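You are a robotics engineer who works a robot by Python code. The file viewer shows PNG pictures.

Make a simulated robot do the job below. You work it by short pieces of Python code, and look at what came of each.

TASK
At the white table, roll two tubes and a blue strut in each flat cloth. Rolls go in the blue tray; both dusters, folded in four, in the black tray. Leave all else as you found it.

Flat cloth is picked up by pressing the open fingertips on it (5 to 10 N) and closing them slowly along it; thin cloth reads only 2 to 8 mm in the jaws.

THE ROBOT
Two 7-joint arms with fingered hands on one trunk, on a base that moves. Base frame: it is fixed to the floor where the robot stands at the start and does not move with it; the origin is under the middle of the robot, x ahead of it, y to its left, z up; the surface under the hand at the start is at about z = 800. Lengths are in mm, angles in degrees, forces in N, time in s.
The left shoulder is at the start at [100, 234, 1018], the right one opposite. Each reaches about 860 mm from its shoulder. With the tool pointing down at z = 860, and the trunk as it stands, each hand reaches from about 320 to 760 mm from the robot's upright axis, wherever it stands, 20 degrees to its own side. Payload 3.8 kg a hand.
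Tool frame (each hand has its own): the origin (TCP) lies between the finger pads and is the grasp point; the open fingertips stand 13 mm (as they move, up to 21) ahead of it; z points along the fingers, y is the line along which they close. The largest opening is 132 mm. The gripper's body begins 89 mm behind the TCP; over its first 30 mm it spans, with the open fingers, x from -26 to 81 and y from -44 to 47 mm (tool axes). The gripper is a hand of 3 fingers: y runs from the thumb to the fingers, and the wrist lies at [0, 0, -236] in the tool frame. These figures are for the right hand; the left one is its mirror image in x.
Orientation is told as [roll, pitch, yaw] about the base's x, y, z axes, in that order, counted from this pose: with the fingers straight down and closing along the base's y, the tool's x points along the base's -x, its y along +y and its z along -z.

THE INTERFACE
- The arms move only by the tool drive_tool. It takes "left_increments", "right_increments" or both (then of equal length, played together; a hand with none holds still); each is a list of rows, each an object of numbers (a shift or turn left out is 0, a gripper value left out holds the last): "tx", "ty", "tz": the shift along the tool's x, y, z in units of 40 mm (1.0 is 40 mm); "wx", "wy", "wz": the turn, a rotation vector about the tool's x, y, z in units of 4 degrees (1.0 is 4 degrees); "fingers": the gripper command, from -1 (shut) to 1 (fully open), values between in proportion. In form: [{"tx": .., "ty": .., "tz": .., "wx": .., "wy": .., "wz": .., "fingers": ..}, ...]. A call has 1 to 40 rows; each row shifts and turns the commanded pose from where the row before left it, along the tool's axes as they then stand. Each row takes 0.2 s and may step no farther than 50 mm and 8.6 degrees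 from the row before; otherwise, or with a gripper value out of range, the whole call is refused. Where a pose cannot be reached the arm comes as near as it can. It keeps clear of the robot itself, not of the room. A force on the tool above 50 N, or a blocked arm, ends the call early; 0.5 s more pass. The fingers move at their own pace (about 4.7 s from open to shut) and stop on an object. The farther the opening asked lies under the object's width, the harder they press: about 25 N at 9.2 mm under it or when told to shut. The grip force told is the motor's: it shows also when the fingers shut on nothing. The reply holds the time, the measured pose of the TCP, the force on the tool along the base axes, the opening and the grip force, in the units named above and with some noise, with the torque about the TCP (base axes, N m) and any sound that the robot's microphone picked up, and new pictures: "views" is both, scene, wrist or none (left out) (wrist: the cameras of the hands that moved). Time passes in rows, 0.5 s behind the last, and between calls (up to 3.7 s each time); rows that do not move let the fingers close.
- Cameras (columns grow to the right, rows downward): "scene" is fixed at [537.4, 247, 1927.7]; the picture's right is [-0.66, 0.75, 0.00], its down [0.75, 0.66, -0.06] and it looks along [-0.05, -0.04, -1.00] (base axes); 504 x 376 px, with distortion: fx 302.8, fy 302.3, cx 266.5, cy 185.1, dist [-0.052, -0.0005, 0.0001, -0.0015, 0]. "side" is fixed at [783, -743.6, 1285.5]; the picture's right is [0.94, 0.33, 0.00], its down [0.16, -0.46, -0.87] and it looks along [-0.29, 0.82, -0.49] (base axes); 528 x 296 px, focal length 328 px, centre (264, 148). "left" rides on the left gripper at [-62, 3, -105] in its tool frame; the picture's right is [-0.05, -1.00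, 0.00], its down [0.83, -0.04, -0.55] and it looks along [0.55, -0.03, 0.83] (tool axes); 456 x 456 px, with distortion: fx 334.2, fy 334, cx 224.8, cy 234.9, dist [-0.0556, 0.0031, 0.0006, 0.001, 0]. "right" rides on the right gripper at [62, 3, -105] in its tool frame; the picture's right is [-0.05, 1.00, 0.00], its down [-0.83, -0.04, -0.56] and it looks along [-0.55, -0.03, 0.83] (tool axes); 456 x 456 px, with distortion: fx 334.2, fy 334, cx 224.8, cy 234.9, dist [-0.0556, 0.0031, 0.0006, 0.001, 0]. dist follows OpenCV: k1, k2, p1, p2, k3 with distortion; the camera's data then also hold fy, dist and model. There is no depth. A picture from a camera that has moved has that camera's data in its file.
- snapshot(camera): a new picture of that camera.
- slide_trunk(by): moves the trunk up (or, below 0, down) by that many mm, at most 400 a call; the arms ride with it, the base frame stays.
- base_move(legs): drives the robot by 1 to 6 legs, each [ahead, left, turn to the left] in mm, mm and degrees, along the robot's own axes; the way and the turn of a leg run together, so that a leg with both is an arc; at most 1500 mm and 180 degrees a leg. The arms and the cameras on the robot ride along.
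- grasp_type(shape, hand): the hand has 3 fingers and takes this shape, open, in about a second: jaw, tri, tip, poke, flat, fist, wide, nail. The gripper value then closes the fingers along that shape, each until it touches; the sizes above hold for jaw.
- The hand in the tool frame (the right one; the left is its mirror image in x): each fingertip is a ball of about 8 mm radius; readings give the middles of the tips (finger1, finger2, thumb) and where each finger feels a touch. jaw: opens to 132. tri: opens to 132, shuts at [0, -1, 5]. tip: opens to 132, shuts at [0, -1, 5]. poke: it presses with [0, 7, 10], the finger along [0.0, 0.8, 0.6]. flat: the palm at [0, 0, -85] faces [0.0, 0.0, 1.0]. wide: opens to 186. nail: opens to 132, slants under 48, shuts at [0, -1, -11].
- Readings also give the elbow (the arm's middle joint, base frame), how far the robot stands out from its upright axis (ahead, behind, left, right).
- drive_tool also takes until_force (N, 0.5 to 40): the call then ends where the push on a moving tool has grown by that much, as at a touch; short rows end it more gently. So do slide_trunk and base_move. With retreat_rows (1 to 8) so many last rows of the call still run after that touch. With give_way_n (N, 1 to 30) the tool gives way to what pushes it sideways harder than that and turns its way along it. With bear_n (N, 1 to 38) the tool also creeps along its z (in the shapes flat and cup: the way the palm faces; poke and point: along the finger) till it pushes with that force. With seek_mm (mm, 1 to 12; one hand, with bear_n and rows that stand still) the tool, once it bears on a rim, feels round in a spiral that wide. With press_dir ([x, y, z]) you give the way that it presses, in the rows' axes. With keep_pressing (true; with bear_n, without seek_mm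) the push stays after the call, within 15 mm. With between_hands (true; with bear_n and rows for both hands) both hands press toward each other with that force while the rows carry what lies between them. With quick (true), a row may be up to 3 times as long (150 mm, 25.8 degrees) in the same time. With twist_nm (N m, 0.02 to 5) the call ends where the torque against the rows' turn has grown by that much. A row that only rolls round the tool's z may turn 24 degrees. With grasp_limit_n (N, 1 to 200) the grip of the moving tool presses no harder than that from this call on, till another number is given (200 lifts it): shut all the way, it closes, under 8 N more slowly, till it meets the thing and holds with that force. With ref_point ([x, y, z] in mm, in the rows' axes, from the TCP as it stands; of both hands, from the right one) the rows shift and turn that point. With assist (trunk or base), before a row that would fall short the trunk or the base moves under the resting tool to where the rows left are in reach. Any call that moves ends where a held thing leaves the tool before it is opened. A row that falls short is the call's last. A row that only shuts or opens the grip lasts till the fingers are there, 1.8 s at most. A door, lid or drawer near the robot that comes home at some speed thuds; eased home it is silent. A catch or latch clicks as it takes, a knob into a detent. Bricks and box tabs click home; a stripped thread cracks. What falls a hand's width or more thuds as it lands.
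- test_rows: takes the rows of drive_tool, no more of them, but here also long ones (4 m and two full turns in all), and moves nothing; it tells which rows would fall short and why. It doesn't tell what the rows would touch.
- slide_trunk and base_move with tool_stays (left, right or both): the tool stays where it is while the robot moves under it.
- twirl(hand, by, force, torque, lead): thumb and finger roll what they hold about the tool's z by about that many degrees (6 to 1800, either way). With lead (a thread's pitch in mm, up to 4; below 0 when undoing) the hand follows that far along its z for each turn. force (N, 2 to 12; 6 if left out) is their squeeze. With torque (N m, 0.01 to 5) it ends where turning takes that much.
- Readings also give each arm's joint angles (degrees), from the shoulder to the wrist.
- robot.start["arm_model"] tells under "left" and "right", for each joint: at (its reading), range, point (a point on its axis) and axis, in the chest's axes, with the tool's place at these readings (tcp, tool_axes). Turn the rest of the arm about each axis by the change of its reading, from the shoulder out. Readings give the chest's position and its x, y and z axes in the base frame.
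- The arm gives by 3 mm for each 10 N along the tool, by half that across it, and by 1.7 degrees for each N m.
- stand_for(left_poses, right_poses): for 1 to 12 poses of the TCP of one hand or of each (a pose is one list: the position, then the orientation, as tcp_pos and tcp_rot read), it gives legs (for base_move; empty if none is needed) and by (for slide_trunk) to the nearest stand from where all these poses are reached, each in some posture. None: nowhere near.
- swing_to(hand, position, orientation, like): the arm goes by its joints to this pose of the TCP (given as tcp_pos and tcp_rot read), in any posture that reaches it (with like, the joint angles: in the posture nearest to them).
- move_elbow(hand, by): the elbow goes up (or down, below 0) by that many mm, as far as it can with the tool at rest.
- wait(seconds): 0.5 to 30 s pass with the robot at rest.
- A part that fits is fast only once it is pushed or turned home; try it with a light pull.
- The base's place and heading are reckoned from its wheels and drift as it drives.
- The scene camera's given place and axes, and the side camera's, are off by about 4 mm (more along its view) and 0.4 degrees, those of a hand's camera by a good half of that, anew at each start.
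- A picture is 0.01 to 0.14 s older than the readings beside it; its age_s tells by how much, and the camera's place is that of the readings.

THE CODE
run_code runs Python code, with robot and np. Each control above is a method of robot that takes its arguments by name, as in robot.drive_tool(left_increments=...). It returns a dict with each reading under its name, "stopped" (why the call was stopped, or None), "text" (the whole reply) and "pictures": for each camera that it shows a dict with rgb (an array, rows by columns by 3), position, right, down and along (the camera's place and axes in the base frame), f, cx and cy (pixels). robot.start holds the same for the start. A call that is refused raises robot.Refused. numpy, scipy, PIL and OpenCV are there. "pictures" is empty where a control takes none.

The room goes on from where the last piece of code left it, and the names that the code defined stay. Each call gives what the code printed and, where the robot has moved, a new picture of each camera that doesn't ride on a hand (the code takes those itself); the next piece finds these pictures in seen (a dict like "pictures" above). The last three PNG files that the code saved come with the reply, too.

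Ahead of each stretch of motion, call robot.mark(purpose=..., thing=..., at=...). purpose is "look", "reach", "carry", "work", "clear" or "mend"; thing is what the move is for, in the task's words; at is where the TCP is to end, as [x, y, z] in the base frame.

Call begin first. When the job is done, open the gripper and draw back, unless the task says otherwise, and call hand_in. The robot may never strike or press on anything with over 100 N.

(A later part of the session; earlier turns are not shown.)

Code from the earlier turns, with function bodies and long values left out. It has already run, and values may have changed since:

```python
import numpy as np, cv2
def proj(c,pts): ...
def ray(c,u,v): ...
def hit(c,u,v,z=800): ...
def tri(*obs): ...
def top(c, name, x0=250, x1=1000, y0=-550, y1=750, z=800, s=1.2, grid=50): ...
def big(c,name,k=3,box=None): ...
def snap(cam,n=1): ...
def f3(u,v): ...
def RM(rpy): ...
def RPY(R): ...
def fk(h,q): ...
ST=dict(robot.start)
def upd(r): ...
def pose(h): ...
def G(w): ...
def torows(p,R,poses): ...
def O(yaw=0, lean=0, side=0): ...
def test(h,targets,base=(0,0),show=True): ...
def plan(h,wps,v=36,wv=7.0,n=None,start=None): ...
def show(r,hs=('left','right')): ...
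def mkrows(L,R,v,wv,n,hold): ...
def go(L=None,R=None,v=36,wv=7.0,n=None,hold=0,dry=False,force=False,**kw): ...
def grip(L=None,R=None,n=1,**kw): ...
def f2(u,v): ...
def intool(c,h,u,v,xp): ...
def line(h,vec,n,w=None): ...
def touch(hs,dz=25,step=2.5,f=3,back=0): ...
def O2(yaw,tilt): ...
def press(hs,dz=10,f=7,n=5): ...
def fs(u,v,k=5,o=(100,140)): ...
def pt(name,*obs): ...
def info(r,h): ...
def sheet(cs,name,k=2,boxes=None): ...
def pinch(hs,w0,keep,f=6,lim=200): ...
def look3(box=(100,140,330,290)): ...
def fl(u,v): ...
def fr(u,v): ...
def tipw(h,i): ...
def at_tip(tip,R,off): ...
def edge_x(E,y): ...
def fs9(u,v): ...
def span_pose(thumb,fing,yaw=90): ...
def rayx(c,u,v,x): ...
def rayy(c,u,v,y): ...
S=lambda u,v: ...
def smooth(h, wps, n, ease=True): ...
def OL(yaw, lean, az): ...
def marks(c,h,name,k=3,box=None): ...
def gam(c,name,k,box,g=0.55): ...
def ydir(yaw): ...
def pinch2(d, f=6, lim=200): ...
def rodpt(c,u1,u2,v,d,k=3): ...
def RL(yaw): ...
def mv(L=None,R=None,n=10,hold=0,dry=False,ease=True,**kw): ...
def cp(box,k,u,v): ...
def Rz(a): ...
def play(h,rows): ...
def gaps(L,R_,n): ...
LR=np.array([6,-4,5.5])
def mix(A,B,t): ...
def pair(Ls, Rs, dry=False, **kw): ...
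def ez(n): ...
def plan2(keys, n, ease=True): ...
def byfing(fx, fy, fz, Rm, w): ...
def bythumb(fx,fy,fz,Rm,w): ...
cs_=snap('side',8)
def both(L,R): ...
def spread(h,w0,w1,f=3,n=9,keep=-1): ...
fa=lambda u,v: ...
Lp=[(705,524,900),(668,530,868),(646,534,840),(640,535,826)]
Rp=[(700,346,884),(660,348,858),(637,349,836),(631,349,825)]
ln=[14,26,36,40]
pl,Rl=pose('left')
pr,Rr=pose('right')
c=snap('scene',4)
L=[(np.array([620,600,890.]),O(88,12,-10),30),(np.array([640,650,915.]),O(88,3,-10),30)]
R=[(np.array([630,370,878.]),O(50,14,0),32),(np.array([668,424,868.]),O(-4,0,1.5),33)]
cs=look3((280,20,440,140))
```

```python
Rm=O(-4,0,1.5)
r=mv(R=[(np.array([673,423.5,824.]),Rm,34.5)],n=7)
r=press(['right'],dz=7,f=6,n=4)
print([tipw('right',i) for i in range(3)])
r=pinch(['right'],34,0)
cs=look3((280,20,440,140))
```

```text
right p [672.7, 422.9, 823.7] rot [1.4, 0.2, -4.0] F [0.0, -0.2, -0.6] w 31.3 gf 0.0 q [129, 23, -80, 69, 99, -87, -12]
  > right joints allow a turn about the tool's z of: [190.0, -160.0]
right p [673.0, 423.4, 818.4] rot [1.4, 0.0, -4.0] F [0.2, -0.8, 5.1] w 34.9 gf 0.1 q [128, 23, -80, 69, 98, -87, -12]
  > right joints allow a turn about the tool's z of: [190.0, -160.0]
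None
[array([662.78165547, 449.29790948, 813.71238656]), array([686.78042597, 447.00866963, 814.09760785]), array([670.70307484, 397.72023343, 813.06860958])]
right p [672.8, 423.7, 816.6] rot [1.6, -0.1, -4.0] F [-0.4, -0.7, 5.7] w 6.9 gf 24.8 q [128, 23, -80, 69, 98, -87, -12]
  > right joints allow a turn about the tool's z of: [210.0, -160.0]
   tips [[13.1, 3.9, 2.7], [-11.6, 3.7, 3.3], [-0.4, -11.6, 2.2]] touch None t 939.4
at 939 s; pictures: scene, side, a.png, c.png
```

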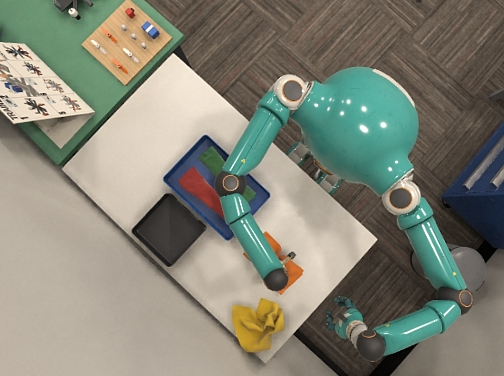

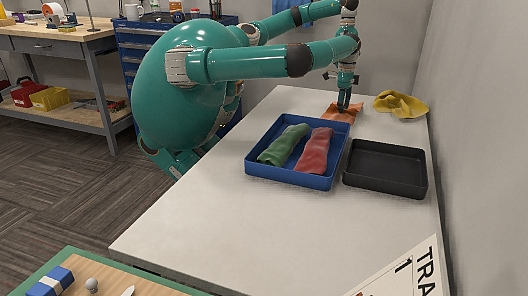

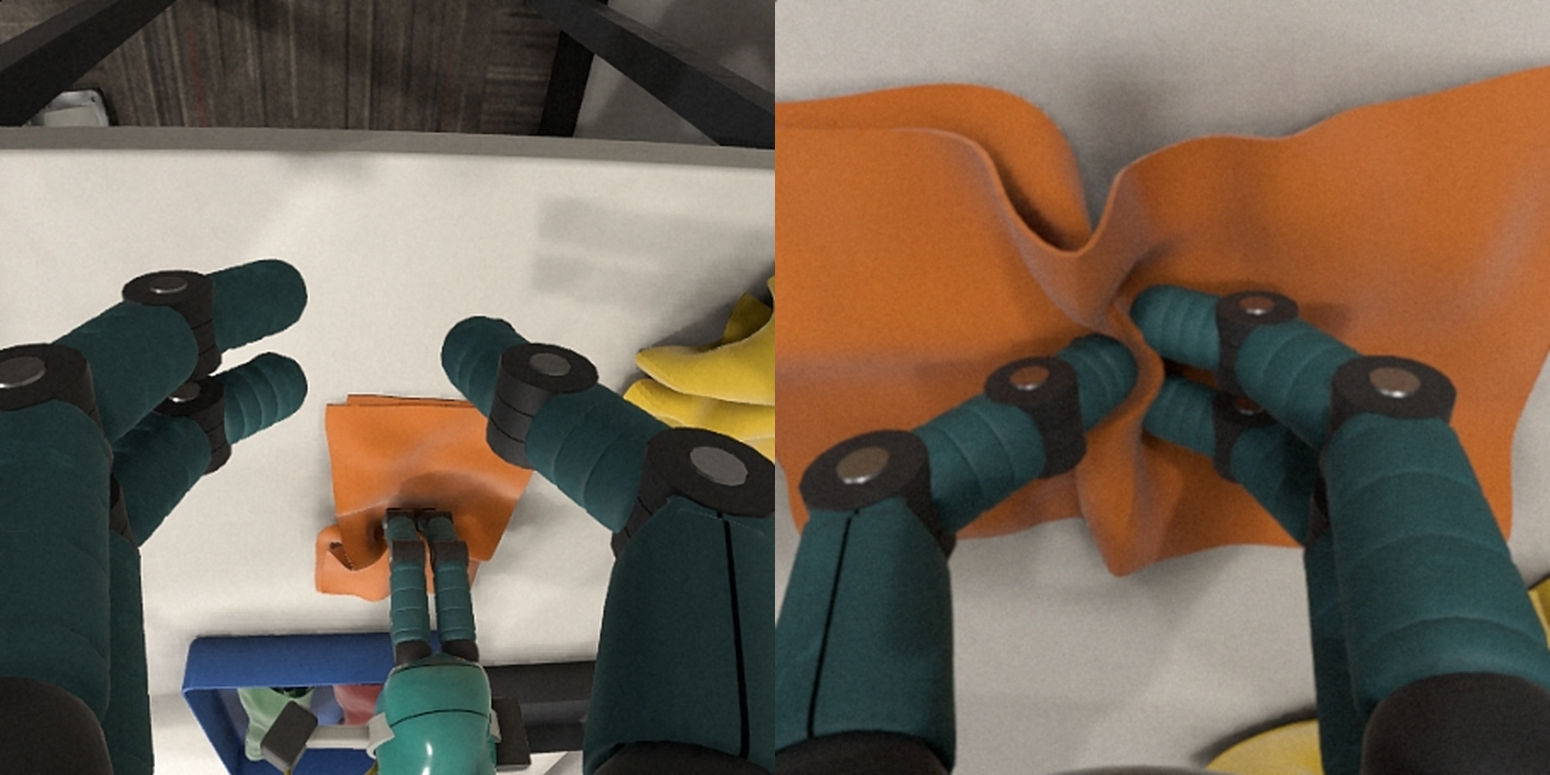

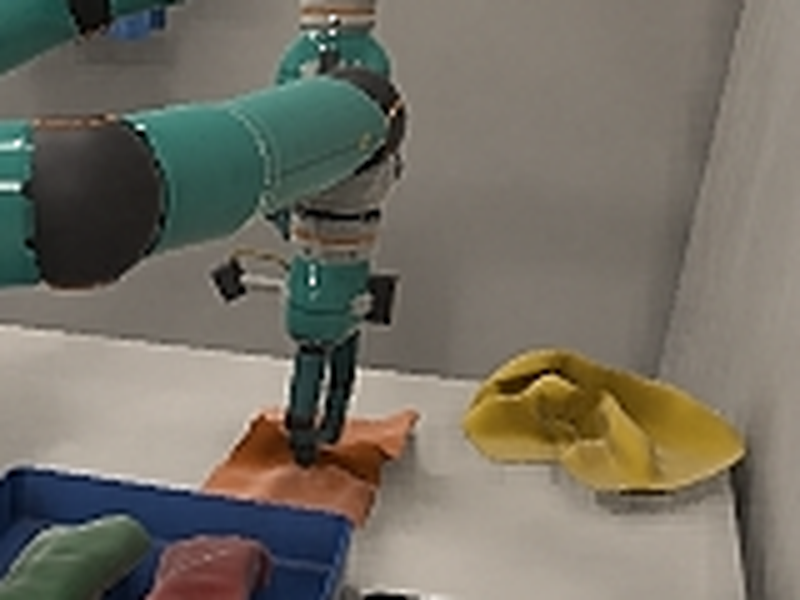

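```python
robot.mark(purpose="work", thing="orange duster", at=[673,423,950])
r=mv(R=[(np.array([673,423.5,955.]),O(-4,0,0))],n=14,hold=3)
print(ST['right_fingertips'])
cs=look3((290,20,410,120))
```

```text
right p [672.4, 422.8, 951.9] rot [0.0, 0.2, -3.9] F [0.1, -0.2, -0.6] w 6.7 gf 24.6 q [140, 22, -74, 58, 104, -101, -17]
  > right joints allow a turn about the tool's z of: [190.0, -150.0]
[[13.1, 3.9, 2.7], [-12.1, 3.7, 3.9], [-0.4, -11.6, 2.2]]
at 943 s; pictures: scene, side, a.png, c.png
```

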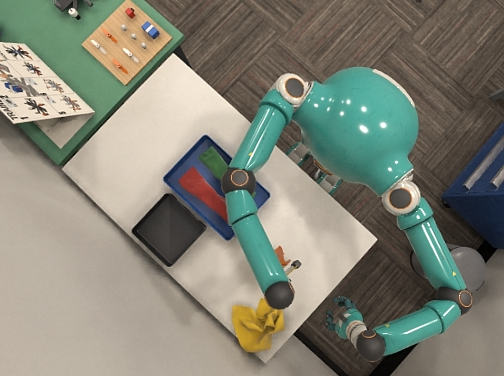

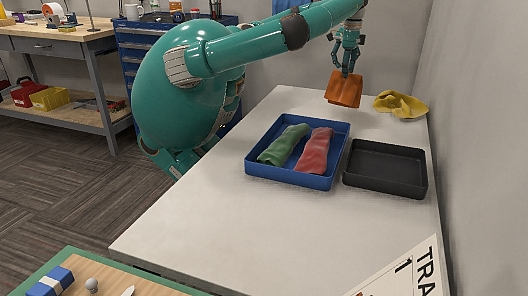

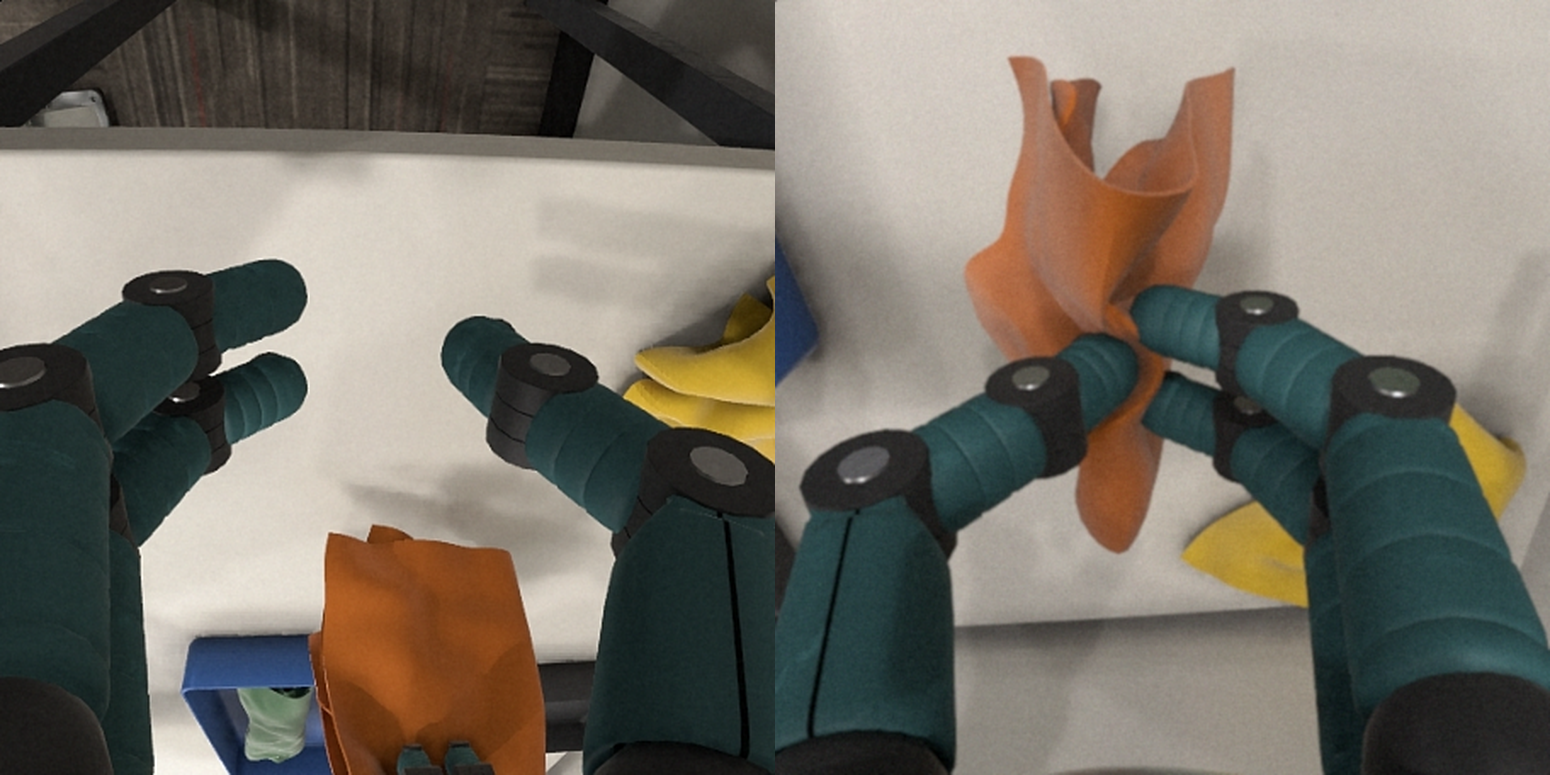

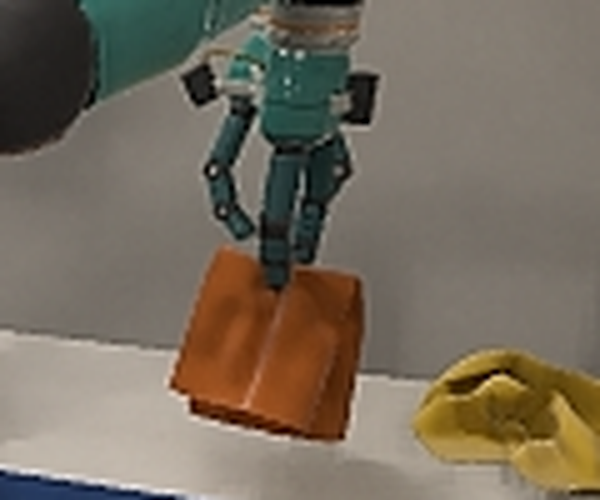

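```python
sd=snap('side',4); box=(290,20,410,120)
print([np.round(rayy(sd,*cp(box,5,*uv),y)) for uv,y in [((172,388),385),((260,412),385),((345,440),400),((190,412),450)]])
robot.mark(purpose="carry", thing="orange duster", at=[835,37,824])
R=[(np.array([780,320,955.]),O(-2,8,4)),(np.array([832,215,932.]),O(0,12,10))]
rest=[(np.array([834,140,918.]),O(0,11,12)),(np.array([834,90,885.]),O(0,9,15)),(np.array([834,55,850.]),O(0,8,17)),(np.array([834,37,824.]),O(0,7,17))]
print(test('right',R+rest,base=(140.4,313.2)))
r=mv(R=R,n=16,hold=1)
cs=look3((300,40,450,210))
```

```text
[array([614., 385., 867.]), array([678., 385., 857.]), array([738., 400., 838.]), array([620., 450., 825.])]
every row is in reach
right p [832.6, 215.1, 931.8] rot [10.2, -11.8, -1.9] F [0.1, -0.1, -0.2] w 6.5 gf 25.0 q [128, 49, -73, 61, 97, -87, -47]
  > right joints allow a turn about the tool's z of: [220.0, -120.0]
at 948 s; pictures: scene, side, a.png, c.png
```

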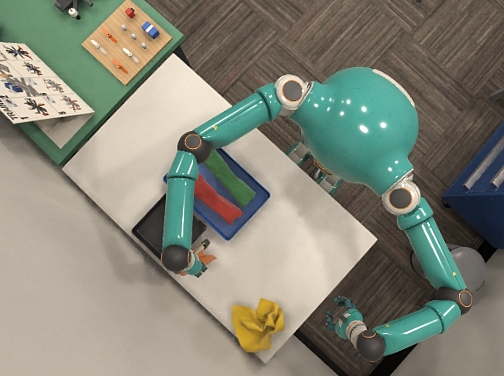

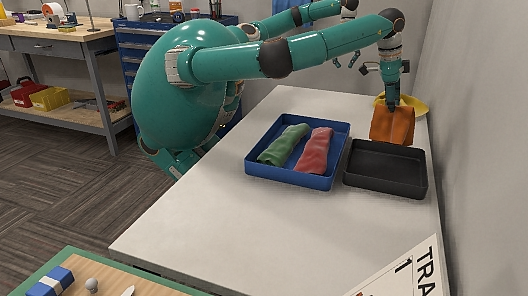

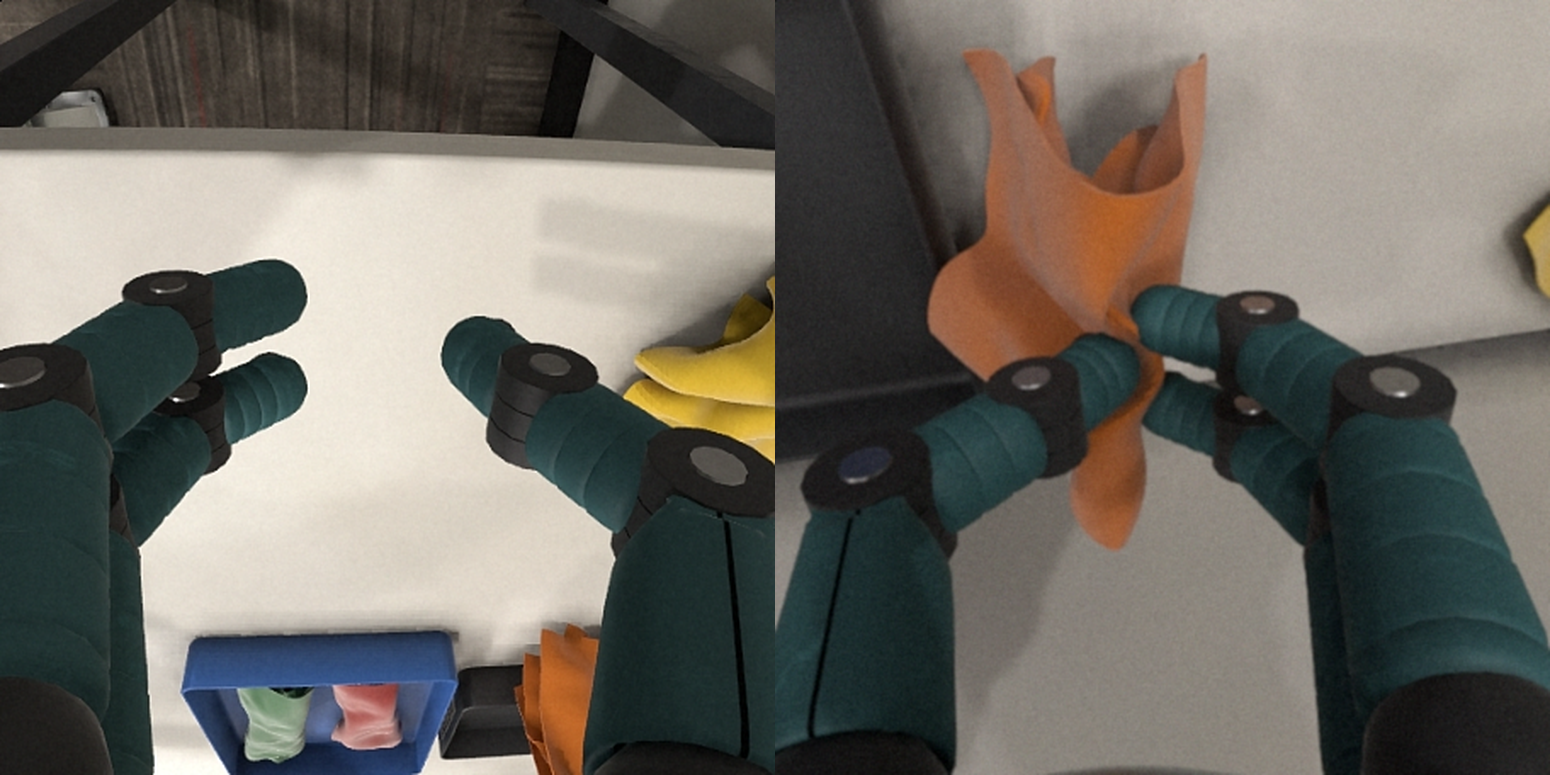

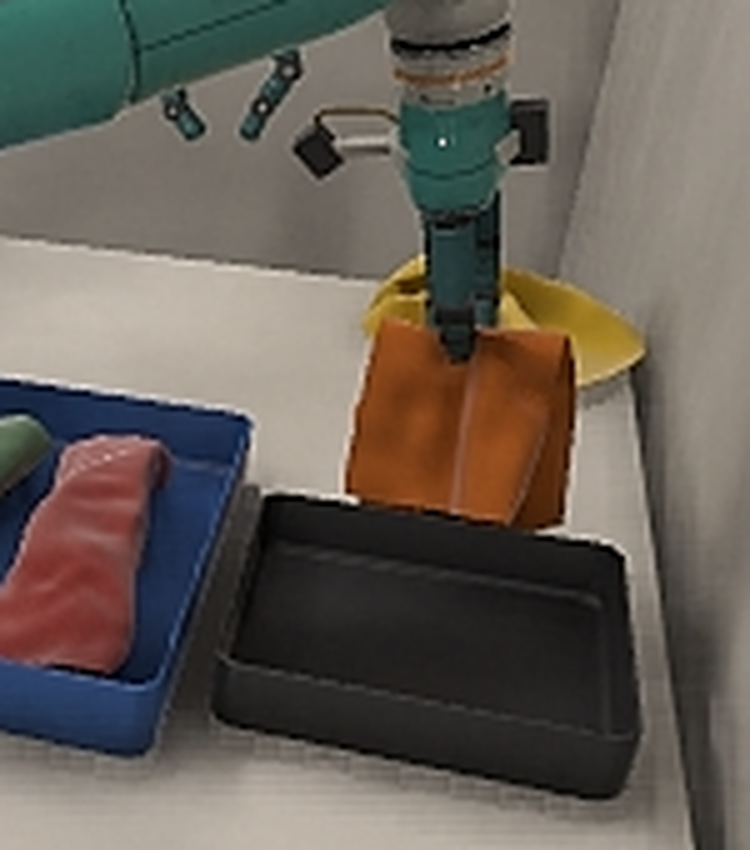

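```python
sd=snap('side',4); box=(300,40,450,210)
pt('left half corner',(cs[0],*fl(541,630)),(cs[1],*fr(1203,56)))
pt('right half outer',(cs[0],*fl(526,655)),(cs[1],*fr(968,52)))
pt('right half outer/side',(sd,*cp(box,5,347,490)),(cs[1],*fr(968,52)))
print('rim',[np.round(hit(sd,*cp(box,5,*uv),845)) for uv in [(262,495),(625,548),(220,660),(636,737)]])
print('packet',[np.round(rayy(sd,*cp(box,5,*uv),y)) for uv,y in [((347,490),180),((565,525),200),((572,340),205),((385,322),200)]])
print('rim in right cam',[np.round(hit(cs[1],*fr(*uv),850)) for uv in [(845,10),(900,170),(945,260),(790,420)]])
```

```text
left half corner [798.9 253.1 804.7] [6.6 6.6]
right half outer [798.1 174.8 794.3] [0.5 0.5]
right half outer/side [789.7 179.6 833.9] [0.4 0.4]
rim [array([743., 134., 845.]), array([937., 136., 845.]), array([743., -49., 845.]), array([929., -51., 845.])]
packet [array([789., 180., 834.]), array([913., 200., 822.]), array([894., 205., 934.]), array([794., 200., 934.])]
rim in right cam [array([774., 155., 850.]), array([814., 155., 850.]), array([845., 158., 850.]), array([903.,  80., 850.])]
at 948 s; pictures: none, as the robot has not moved
```

```python
way=[(np.array([826,175,922.]),O(0,11,12)),(np.array([826,135,914.]),O(0,11,13)),(np.array([826,90,884.]),O(0,9,15)),(np.array([826,60,854.]),O(0,8,17))]
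r=mv(R=way,n=14,hold=1)
cs=look3((300,40,450,210))
```

```text
right p [825.6, 59.7, 853.8] rot [17.1, -7.9, -2.7] F [-0.1, 0.5, -0.4] w 6.5 gf 24.8 q [113, 66, -69, 64, 104, -81, -64]
  > right joints allow a turn about the tool's z of: [240.0, -100.0]
at 951 s; pictures: scene, side, a.png, c.png
```

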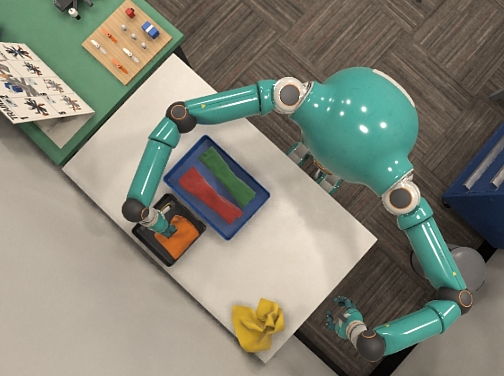

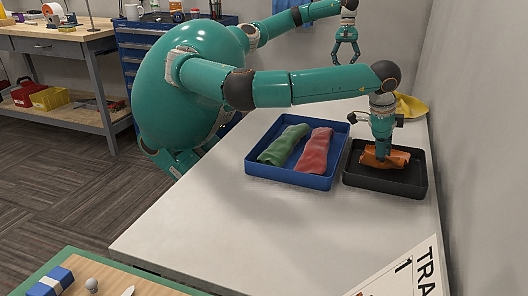

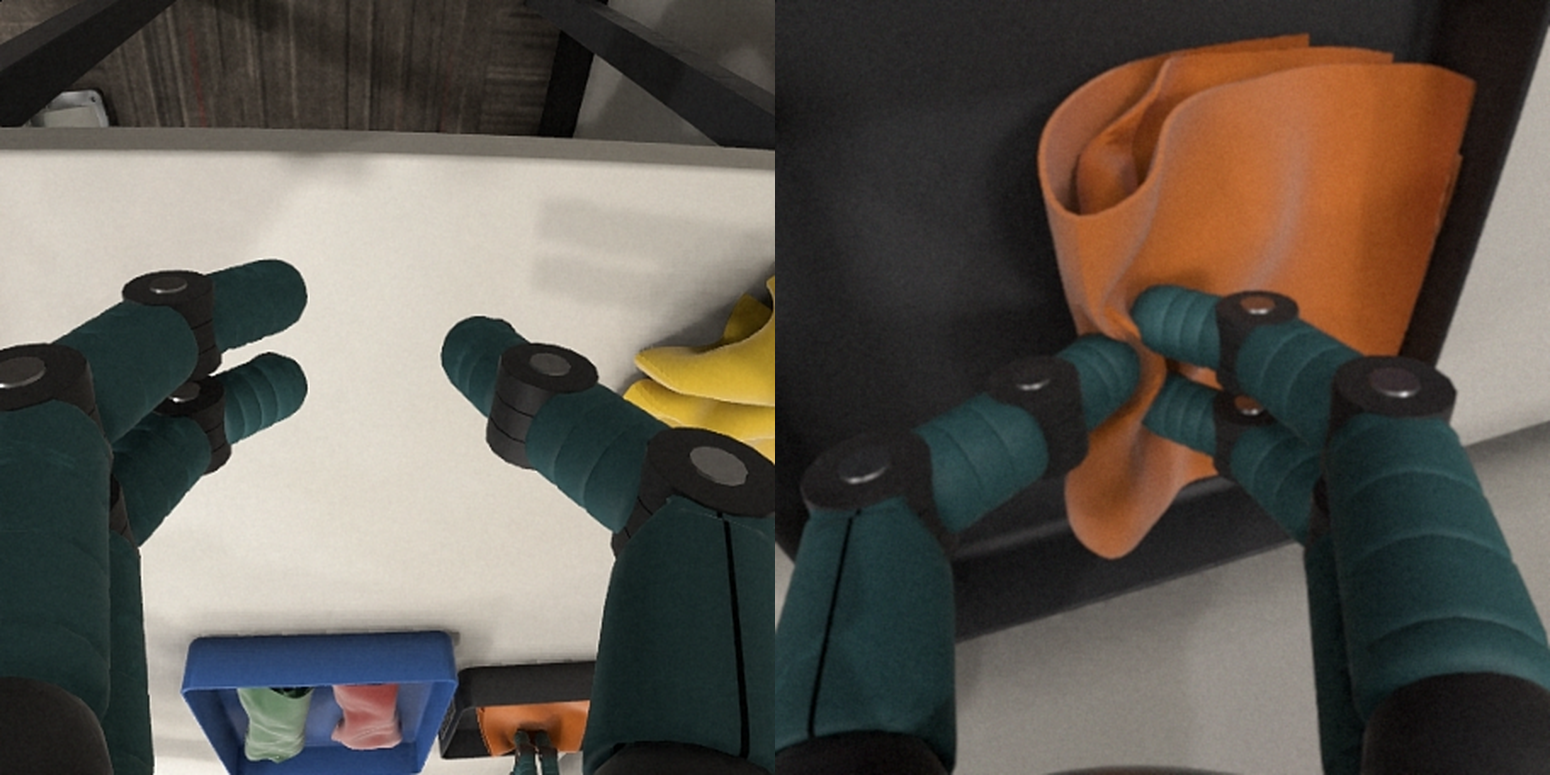

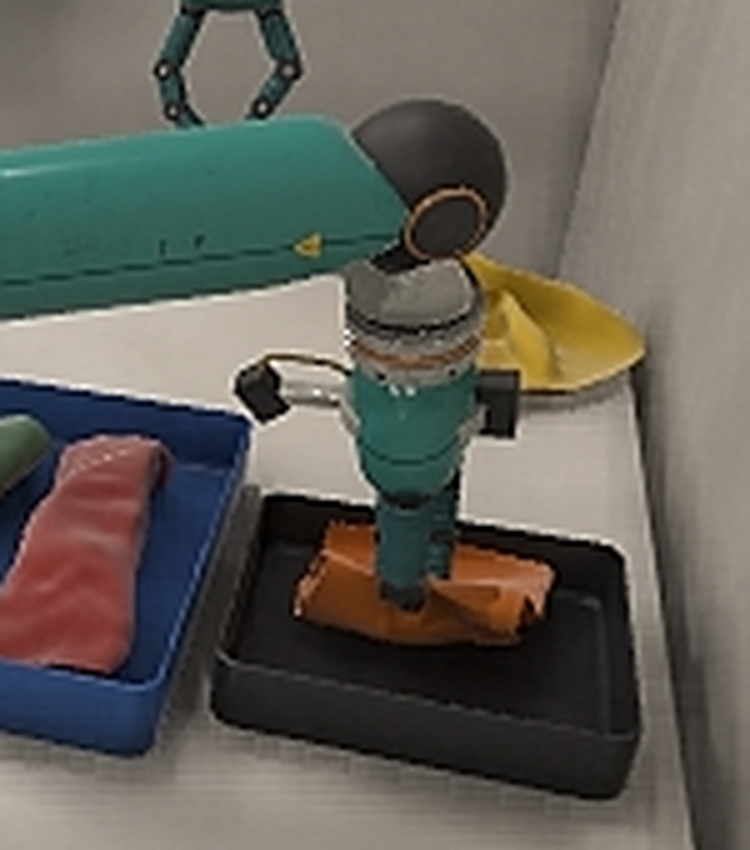

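```python
for uv,zs in [((1308,35),(808,812)),((1392,55),(809,815)),((1473,82),(815,830)),((1461,155),(815,830))]:
    print(uv,[np.round(hit(cs[1],*fr(*uv),z)) for z in zs])
print('wall foot',[np.round(hit(cs[1],*fr(*uv),807)) for uv in [(1443,5),(1436,50)]],'rim',[np.round(hit(cs[1],*fr(*uv),850)) for uv in [(1548,15),(1440,350)]])
c=snap('scene',4)
top(c,'b.png',720,980,-90,170,812,4,10)
```

```text
(1308, 35) [array([774., 113., 808.]), array([773., 111., 812.])]
(1392, 55) [array([780., 137., 809.]), array([779., 132., 815.])]
(1473, 82) [array([788., 159., 815.]), array([783., 145., 830.])]
(1461, 155) [array([807., 161., 815.]), array([800., 147., 830.])]
wall foot [array([771., 151., 807.]), array([781., 152., 807.])] rim [array([767., 139., 850.]), array([845., 139., 850.])]
at 951 s; pictures: b.png
```

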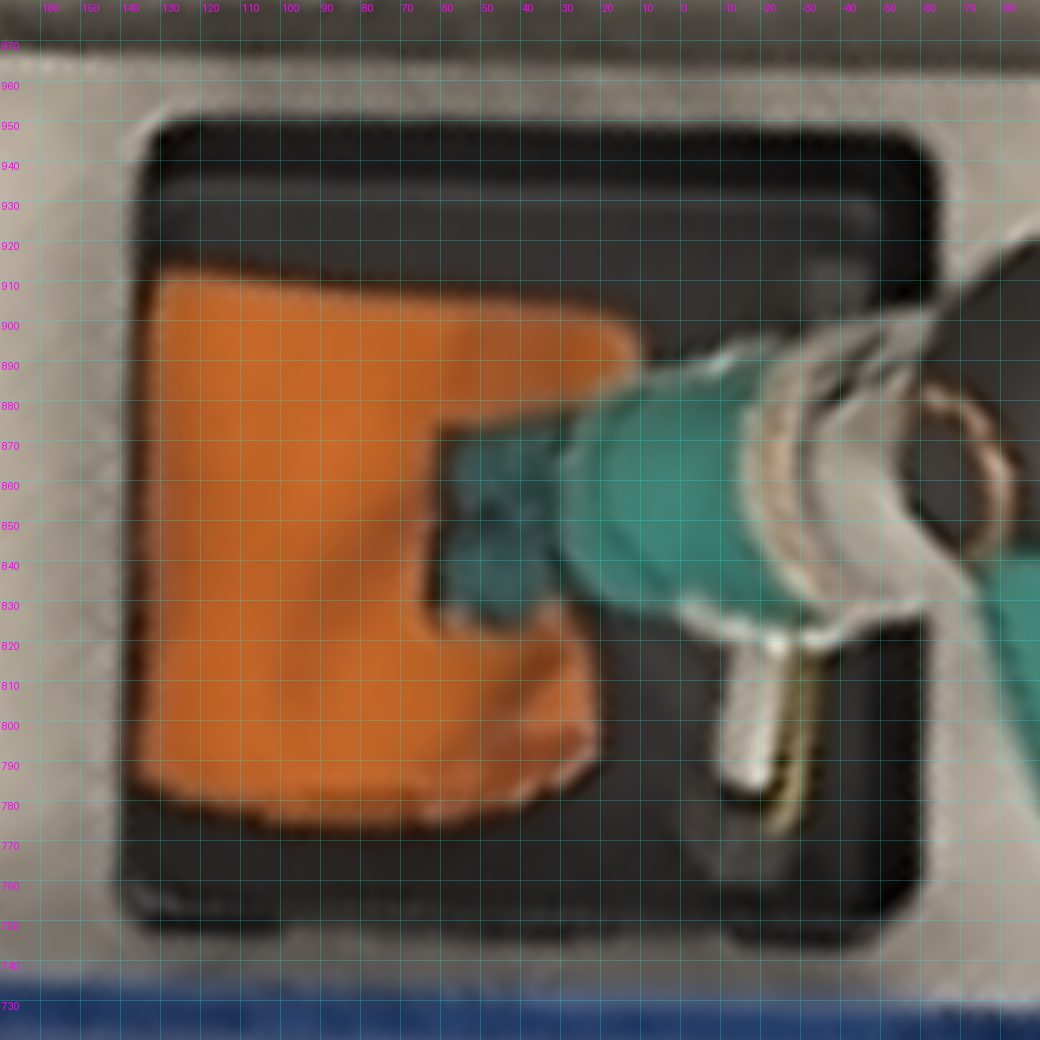

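```python
way=[(np.array([826,42,836.]),O(0,7,18)),(np.array([826,30,826.]),O(0,7,18))]
r=mv(R=way,n=6,until_force=4)
cs=look3((300,100,450,210))
print([tipw('right',i) for i in range(3)])
```

```text
right p [826.3, 30.6, 826.8] rot [18.4, -6.6, -1.9] F [0.1, 0.2, 0.9] w 6.3 gf 24.7 q [110, 67, -70, 60, 107, -80, -72]
  > right joints allow a turn about the tool's z of: [250.0, -100.0]
[array([813.59781205,  35.57674829, 823.97220975]), array([838.76136279,  34.93109495, 825.67480941]), array([826.15347952,  21.74271917, 822.04741039])]
at 953 s; pictures: scene, side, a.png, c.png
```

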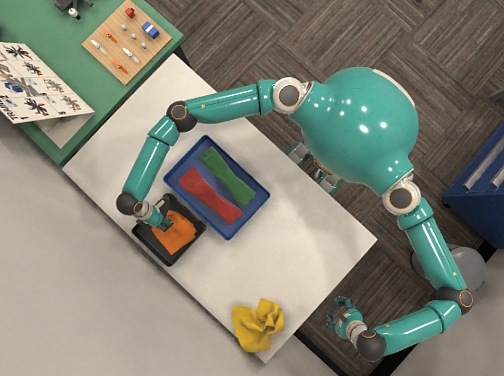

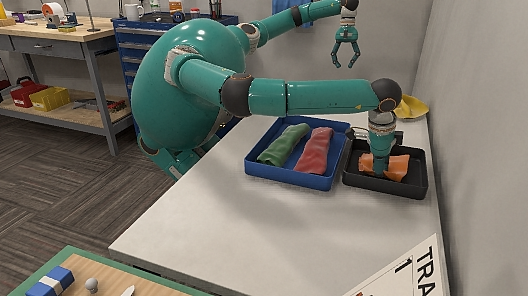

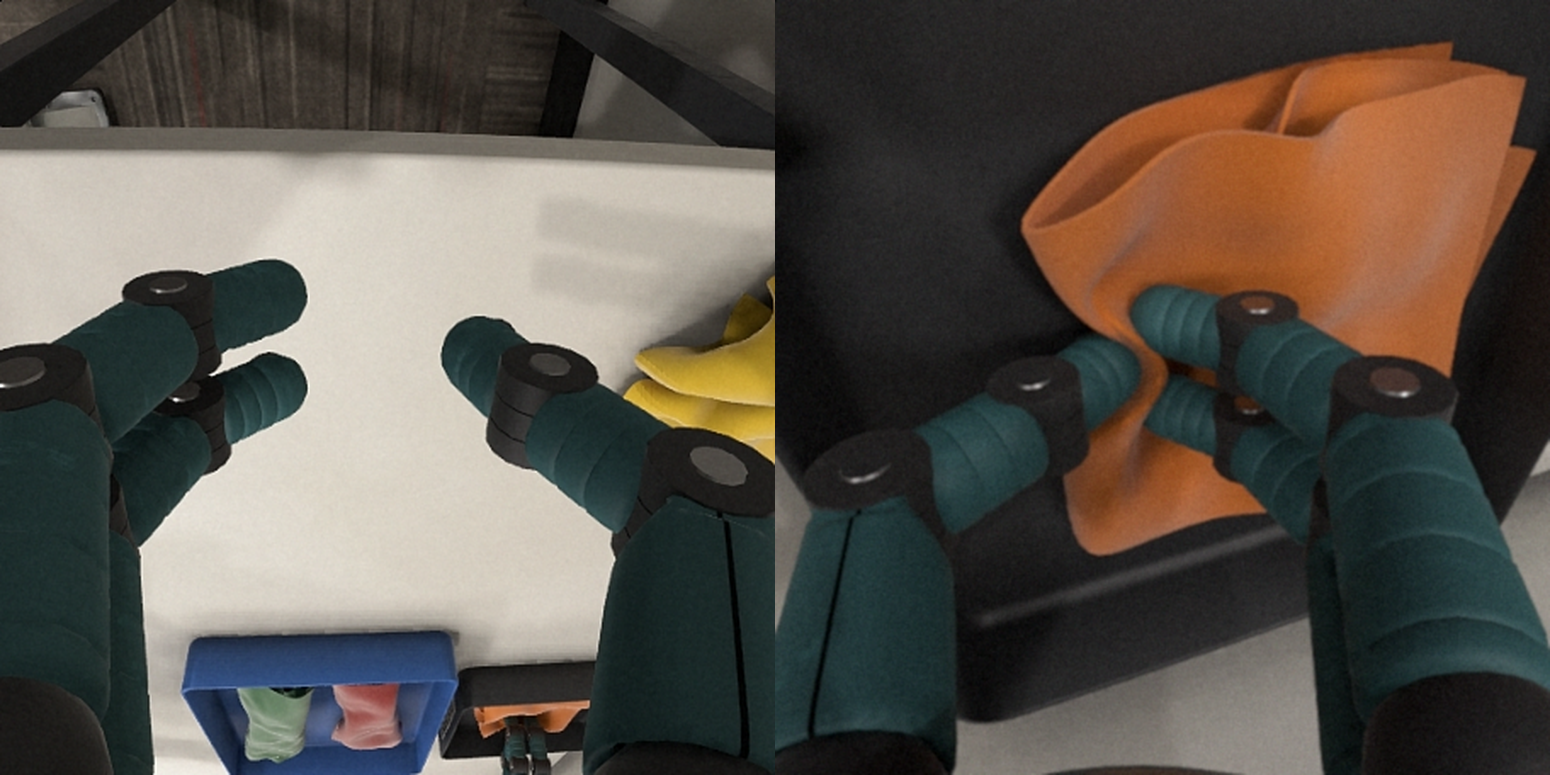

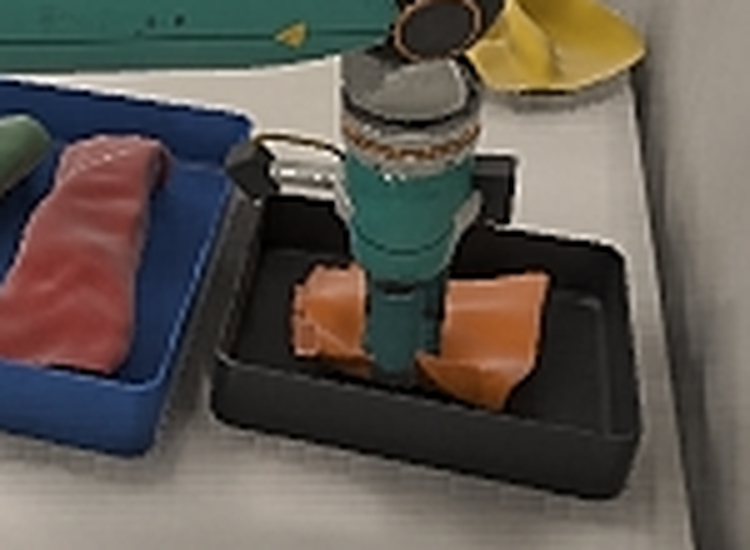

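```python
robot.mark(purpose="clear", thing="orange duster", at=[815,20,900])
pr,Rr=pose('right')
r=mv(R=[(pr+Rr[:,1]*8,Rr,24)],n=4,hold=1)
pr,Rr=pose('right')
r=mv(R=[(pr+np.array([0,-14,8.]),O(0,7,14),26),(pr+np.array([-3,-18,40.]),O(0,8,12),28)],n=7,hold=1)
cs=look3((300,100,450,210))
c=snap('scene',4)
top(c,'b.png',720,980,-90,170,812,4,10)
```

```text
right p [826.7, 38.2, 829.4] rot [18.3, -6.6, -1.8] F [-0.7, 0.5, 1.3] w 24.6 gf 0.1 q [111, 66, -70, 60, 107, -80, -70]
  > right joints allow a turn about the tool's z of: [250.0, -100.0]
right p [823.2, 20.8, 868.9] rot [12.3, -7.7, -2.1] F [0.3, -0.3, -0.5] w 27.9 gf 0.0 q [116, 68, -70, 62, 102, -85, -67]
  > right joints allow a turn about the tool's z of: [240.0, -100.0]
at 956 s; pictures: scene, side, a.png, c.png, b.png
```

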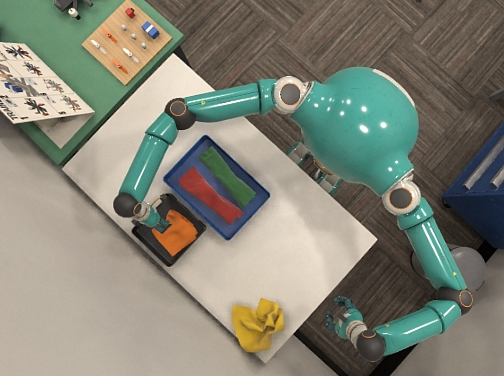

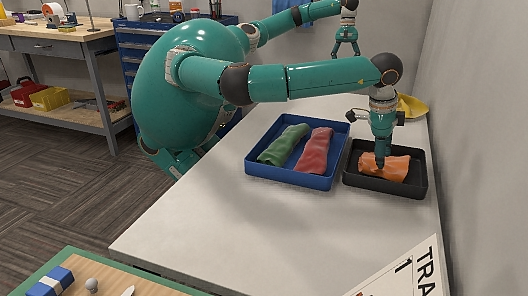

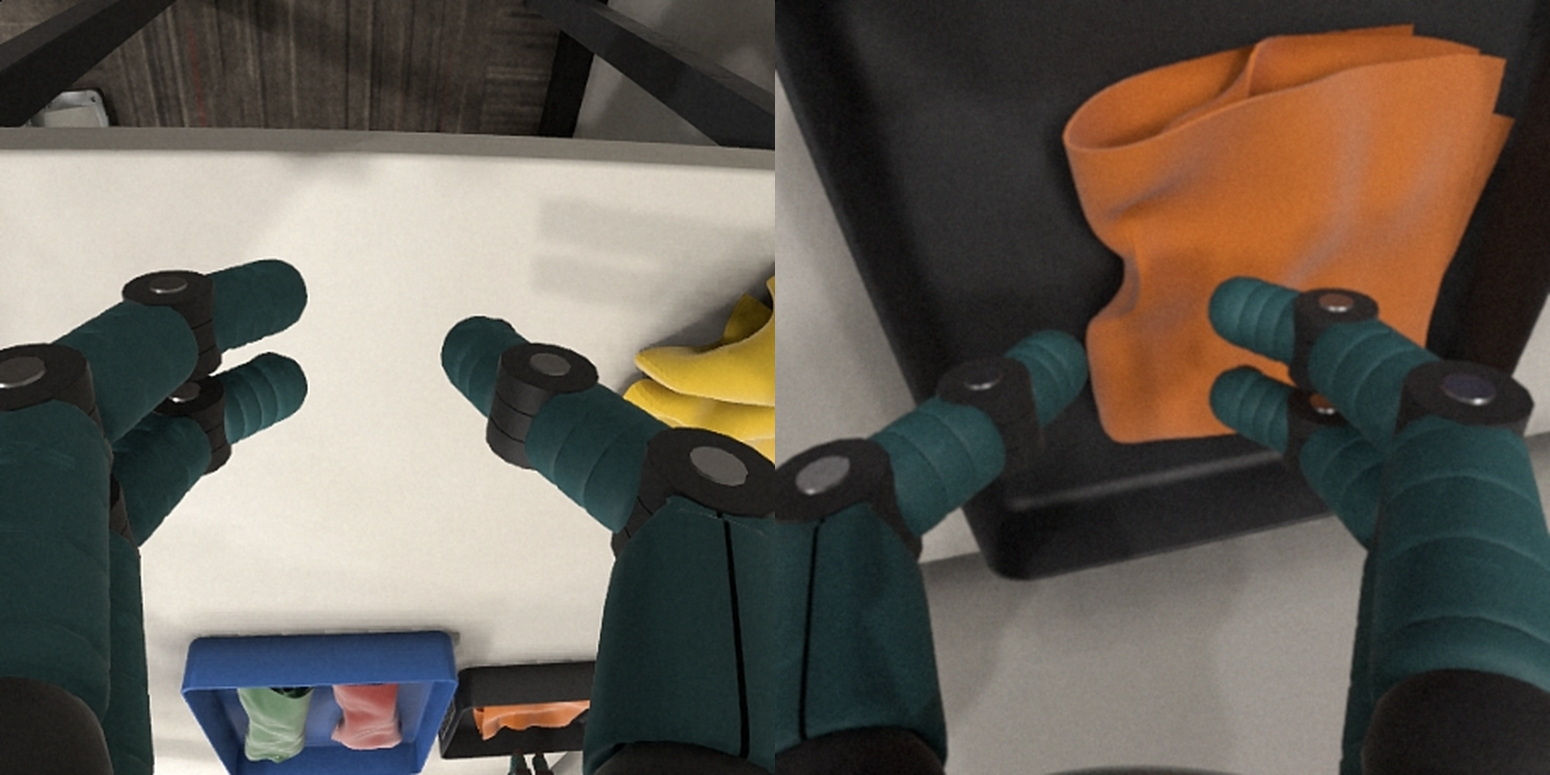

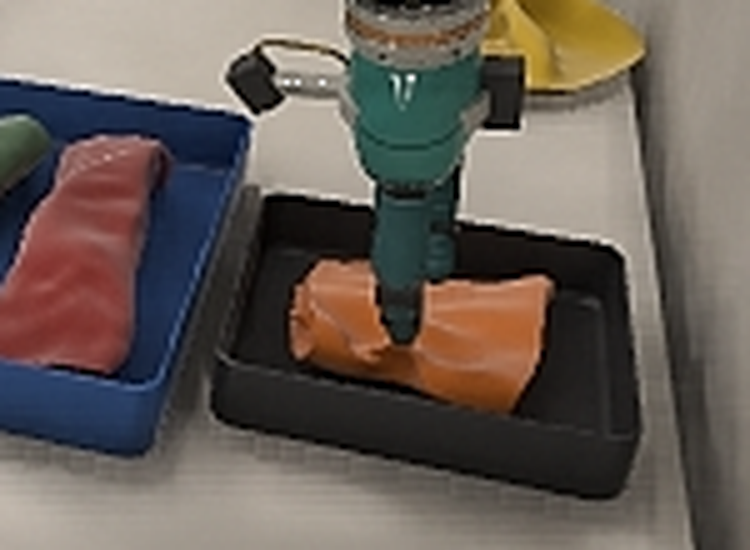

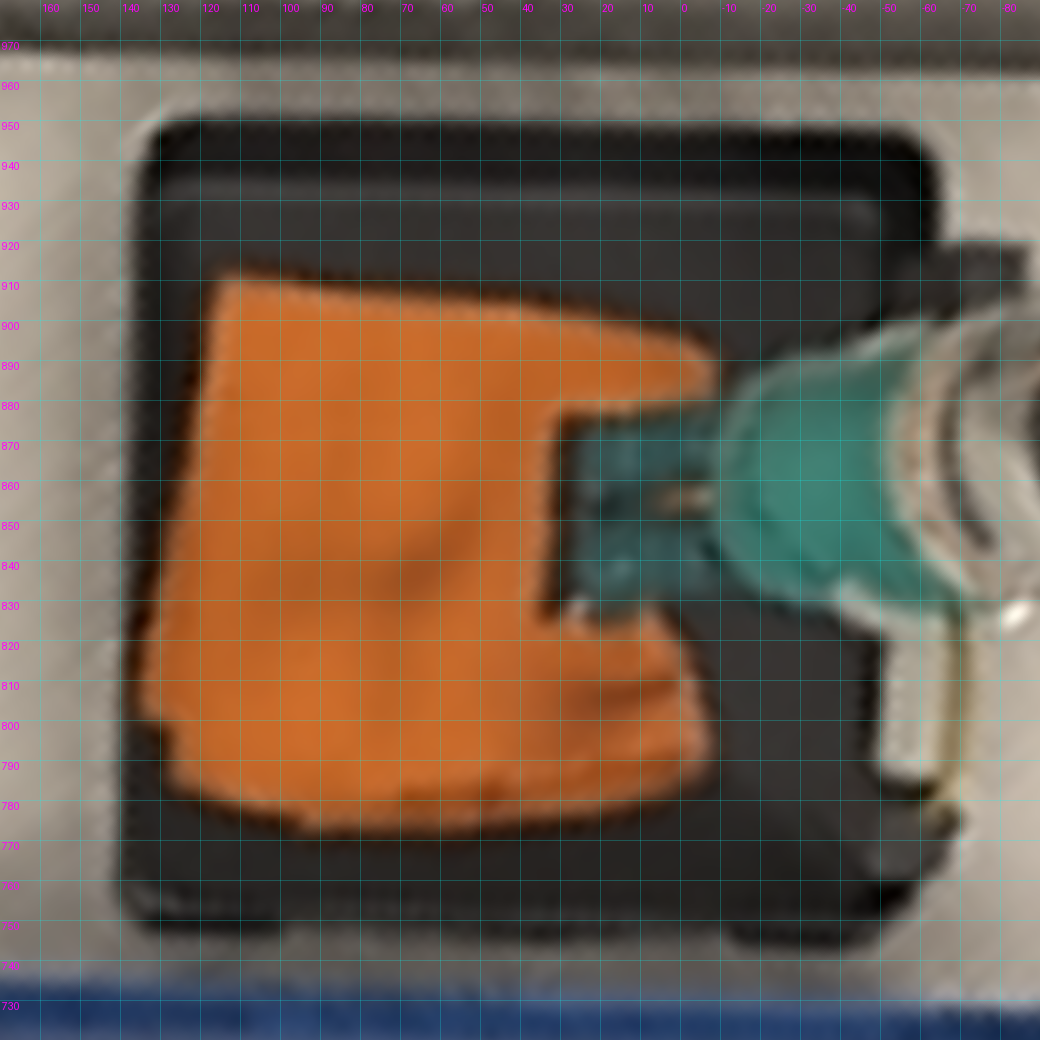

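```python
cr=snap('right',6)
gam(cr,'a.png',5,(150,0,456,280),0.6)
Ps=[hit(cr,*fr(*uv),z) for uv,z in [((1413,25),808),((1480,50),811),((1511,119),813),((1505,58),817)]]
print(np.round(Ps)); print(np.round([[np.linalg.norm(a-b) for a in Ps] for b in Ps]))
print([np.round(hit(cr,*fr(*uv),z)) for uv,z in [((1063,135),818),((1118,440),815)]])
```

```text
[[773. 104. 808.]
 [780. 124. 811.]
 [798. 139. 813.]
 [781. 128. 817.]]
[[ 0. 21. 44. 26.]
 [21.  0. 24.  7.]
 [44. 24.  0. 21.]
 [26.  7. 21.  0.]]
[array([787.,  10., 818.]), array([895.,  12., 815.])]
at 956 s; pictures: a.png
```

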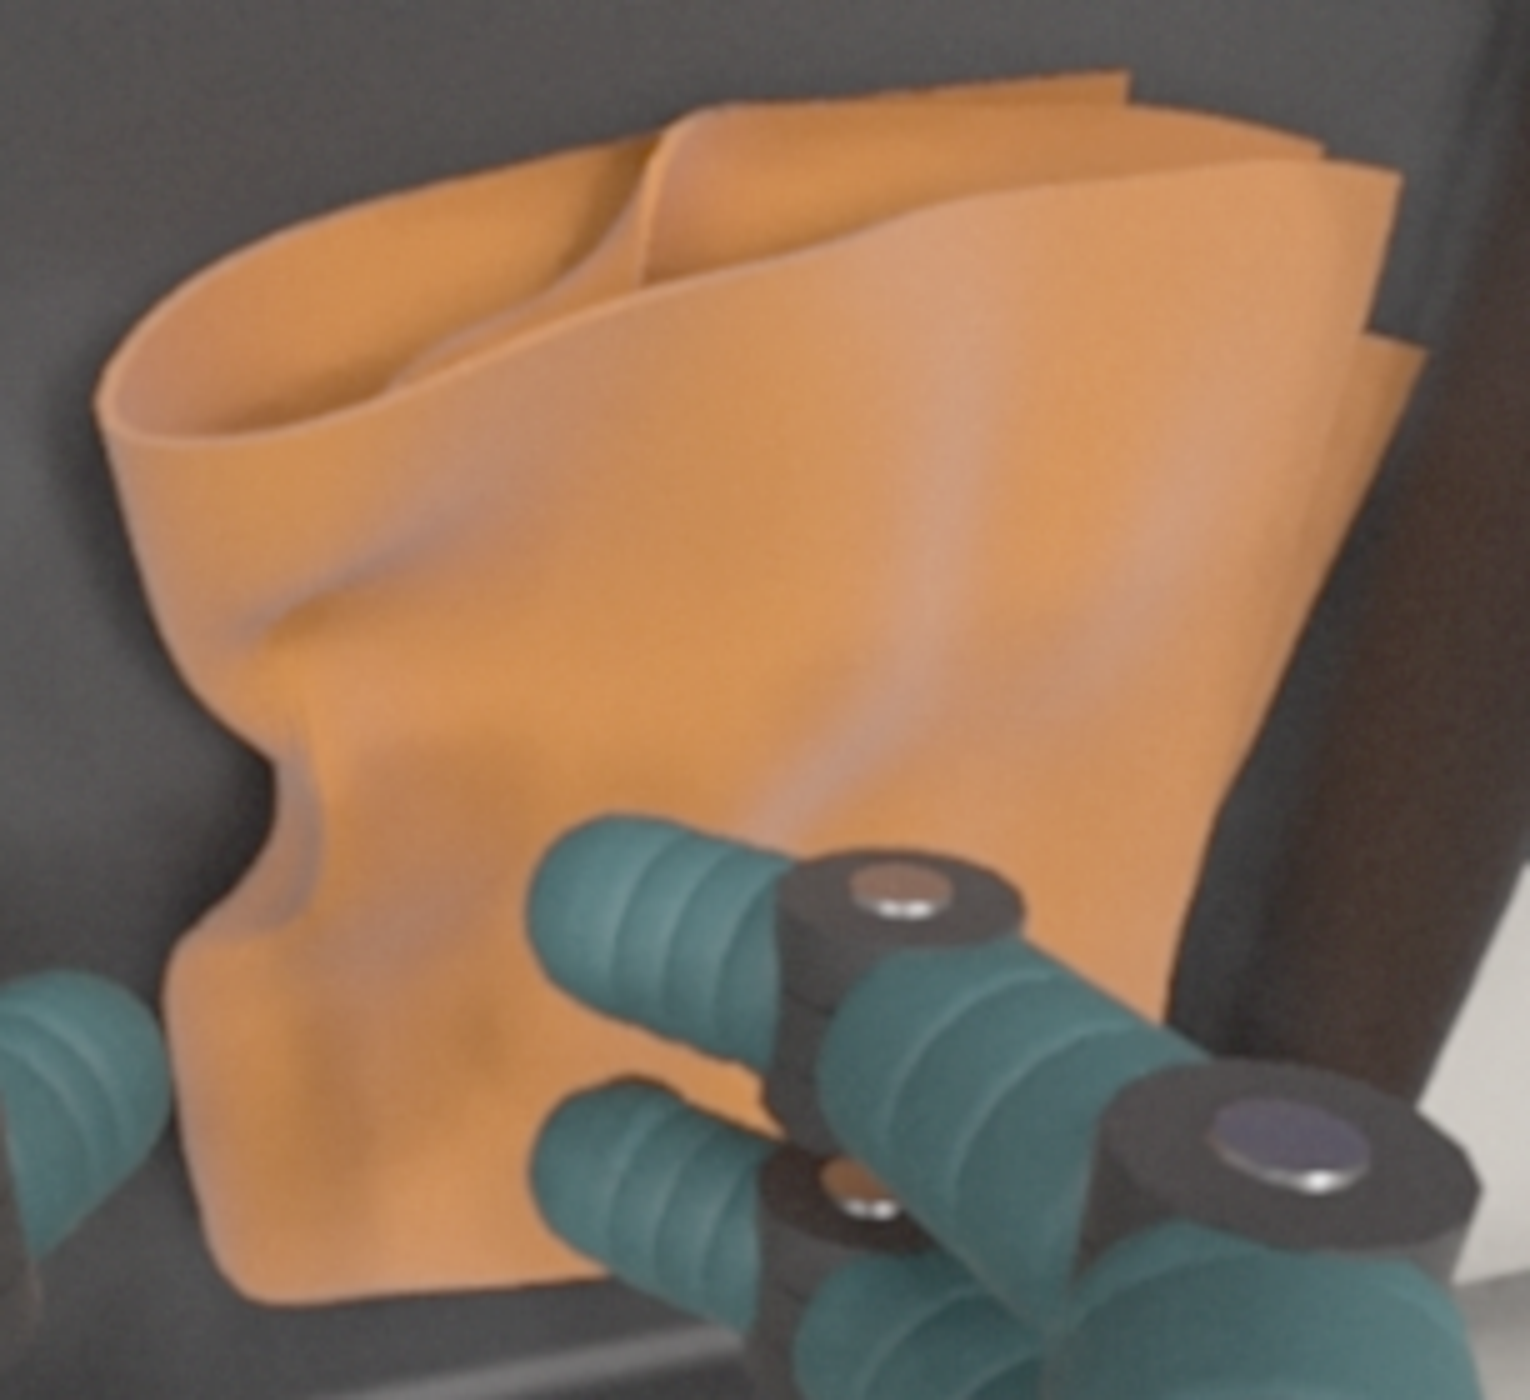

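```python
c=snap('scene',6); sd=snap('side',6); cl=snap('left',6)
sb=(340,80,440,150)
# earlier side crop (11x): P at about (745,425), Q at about (415,352)
S1=cs_
print('P',pt('P',(S1,*cp(sb,11,750,424)),(c,*proj(c,np.array([899,399,805.]))) ))
print('Q',pt('Q',(S1,*cp(sb,11,415,352)),(c,*proj(c,np.array([811,459,805.]))) ))
print('P right cam', [np.round(hit(cr,*fr(0,0),805))] if False else '')
gam(sd,'c.png',14,(365,80,440,130),0.8)
gam(cl,'a.png',5,(340,140,456,300),0.8)
```

```text
P [899.7 397.2 821. ] [5.6 5.6]
P [899.70839608 397.18554603 820.97042442]
Q [806.8 457.7 809.5] [3. 3.]
Q [806.84137024 457.74956948 809.48098445]
P right cam
at 956 s; pictures: c.png, a.png
```

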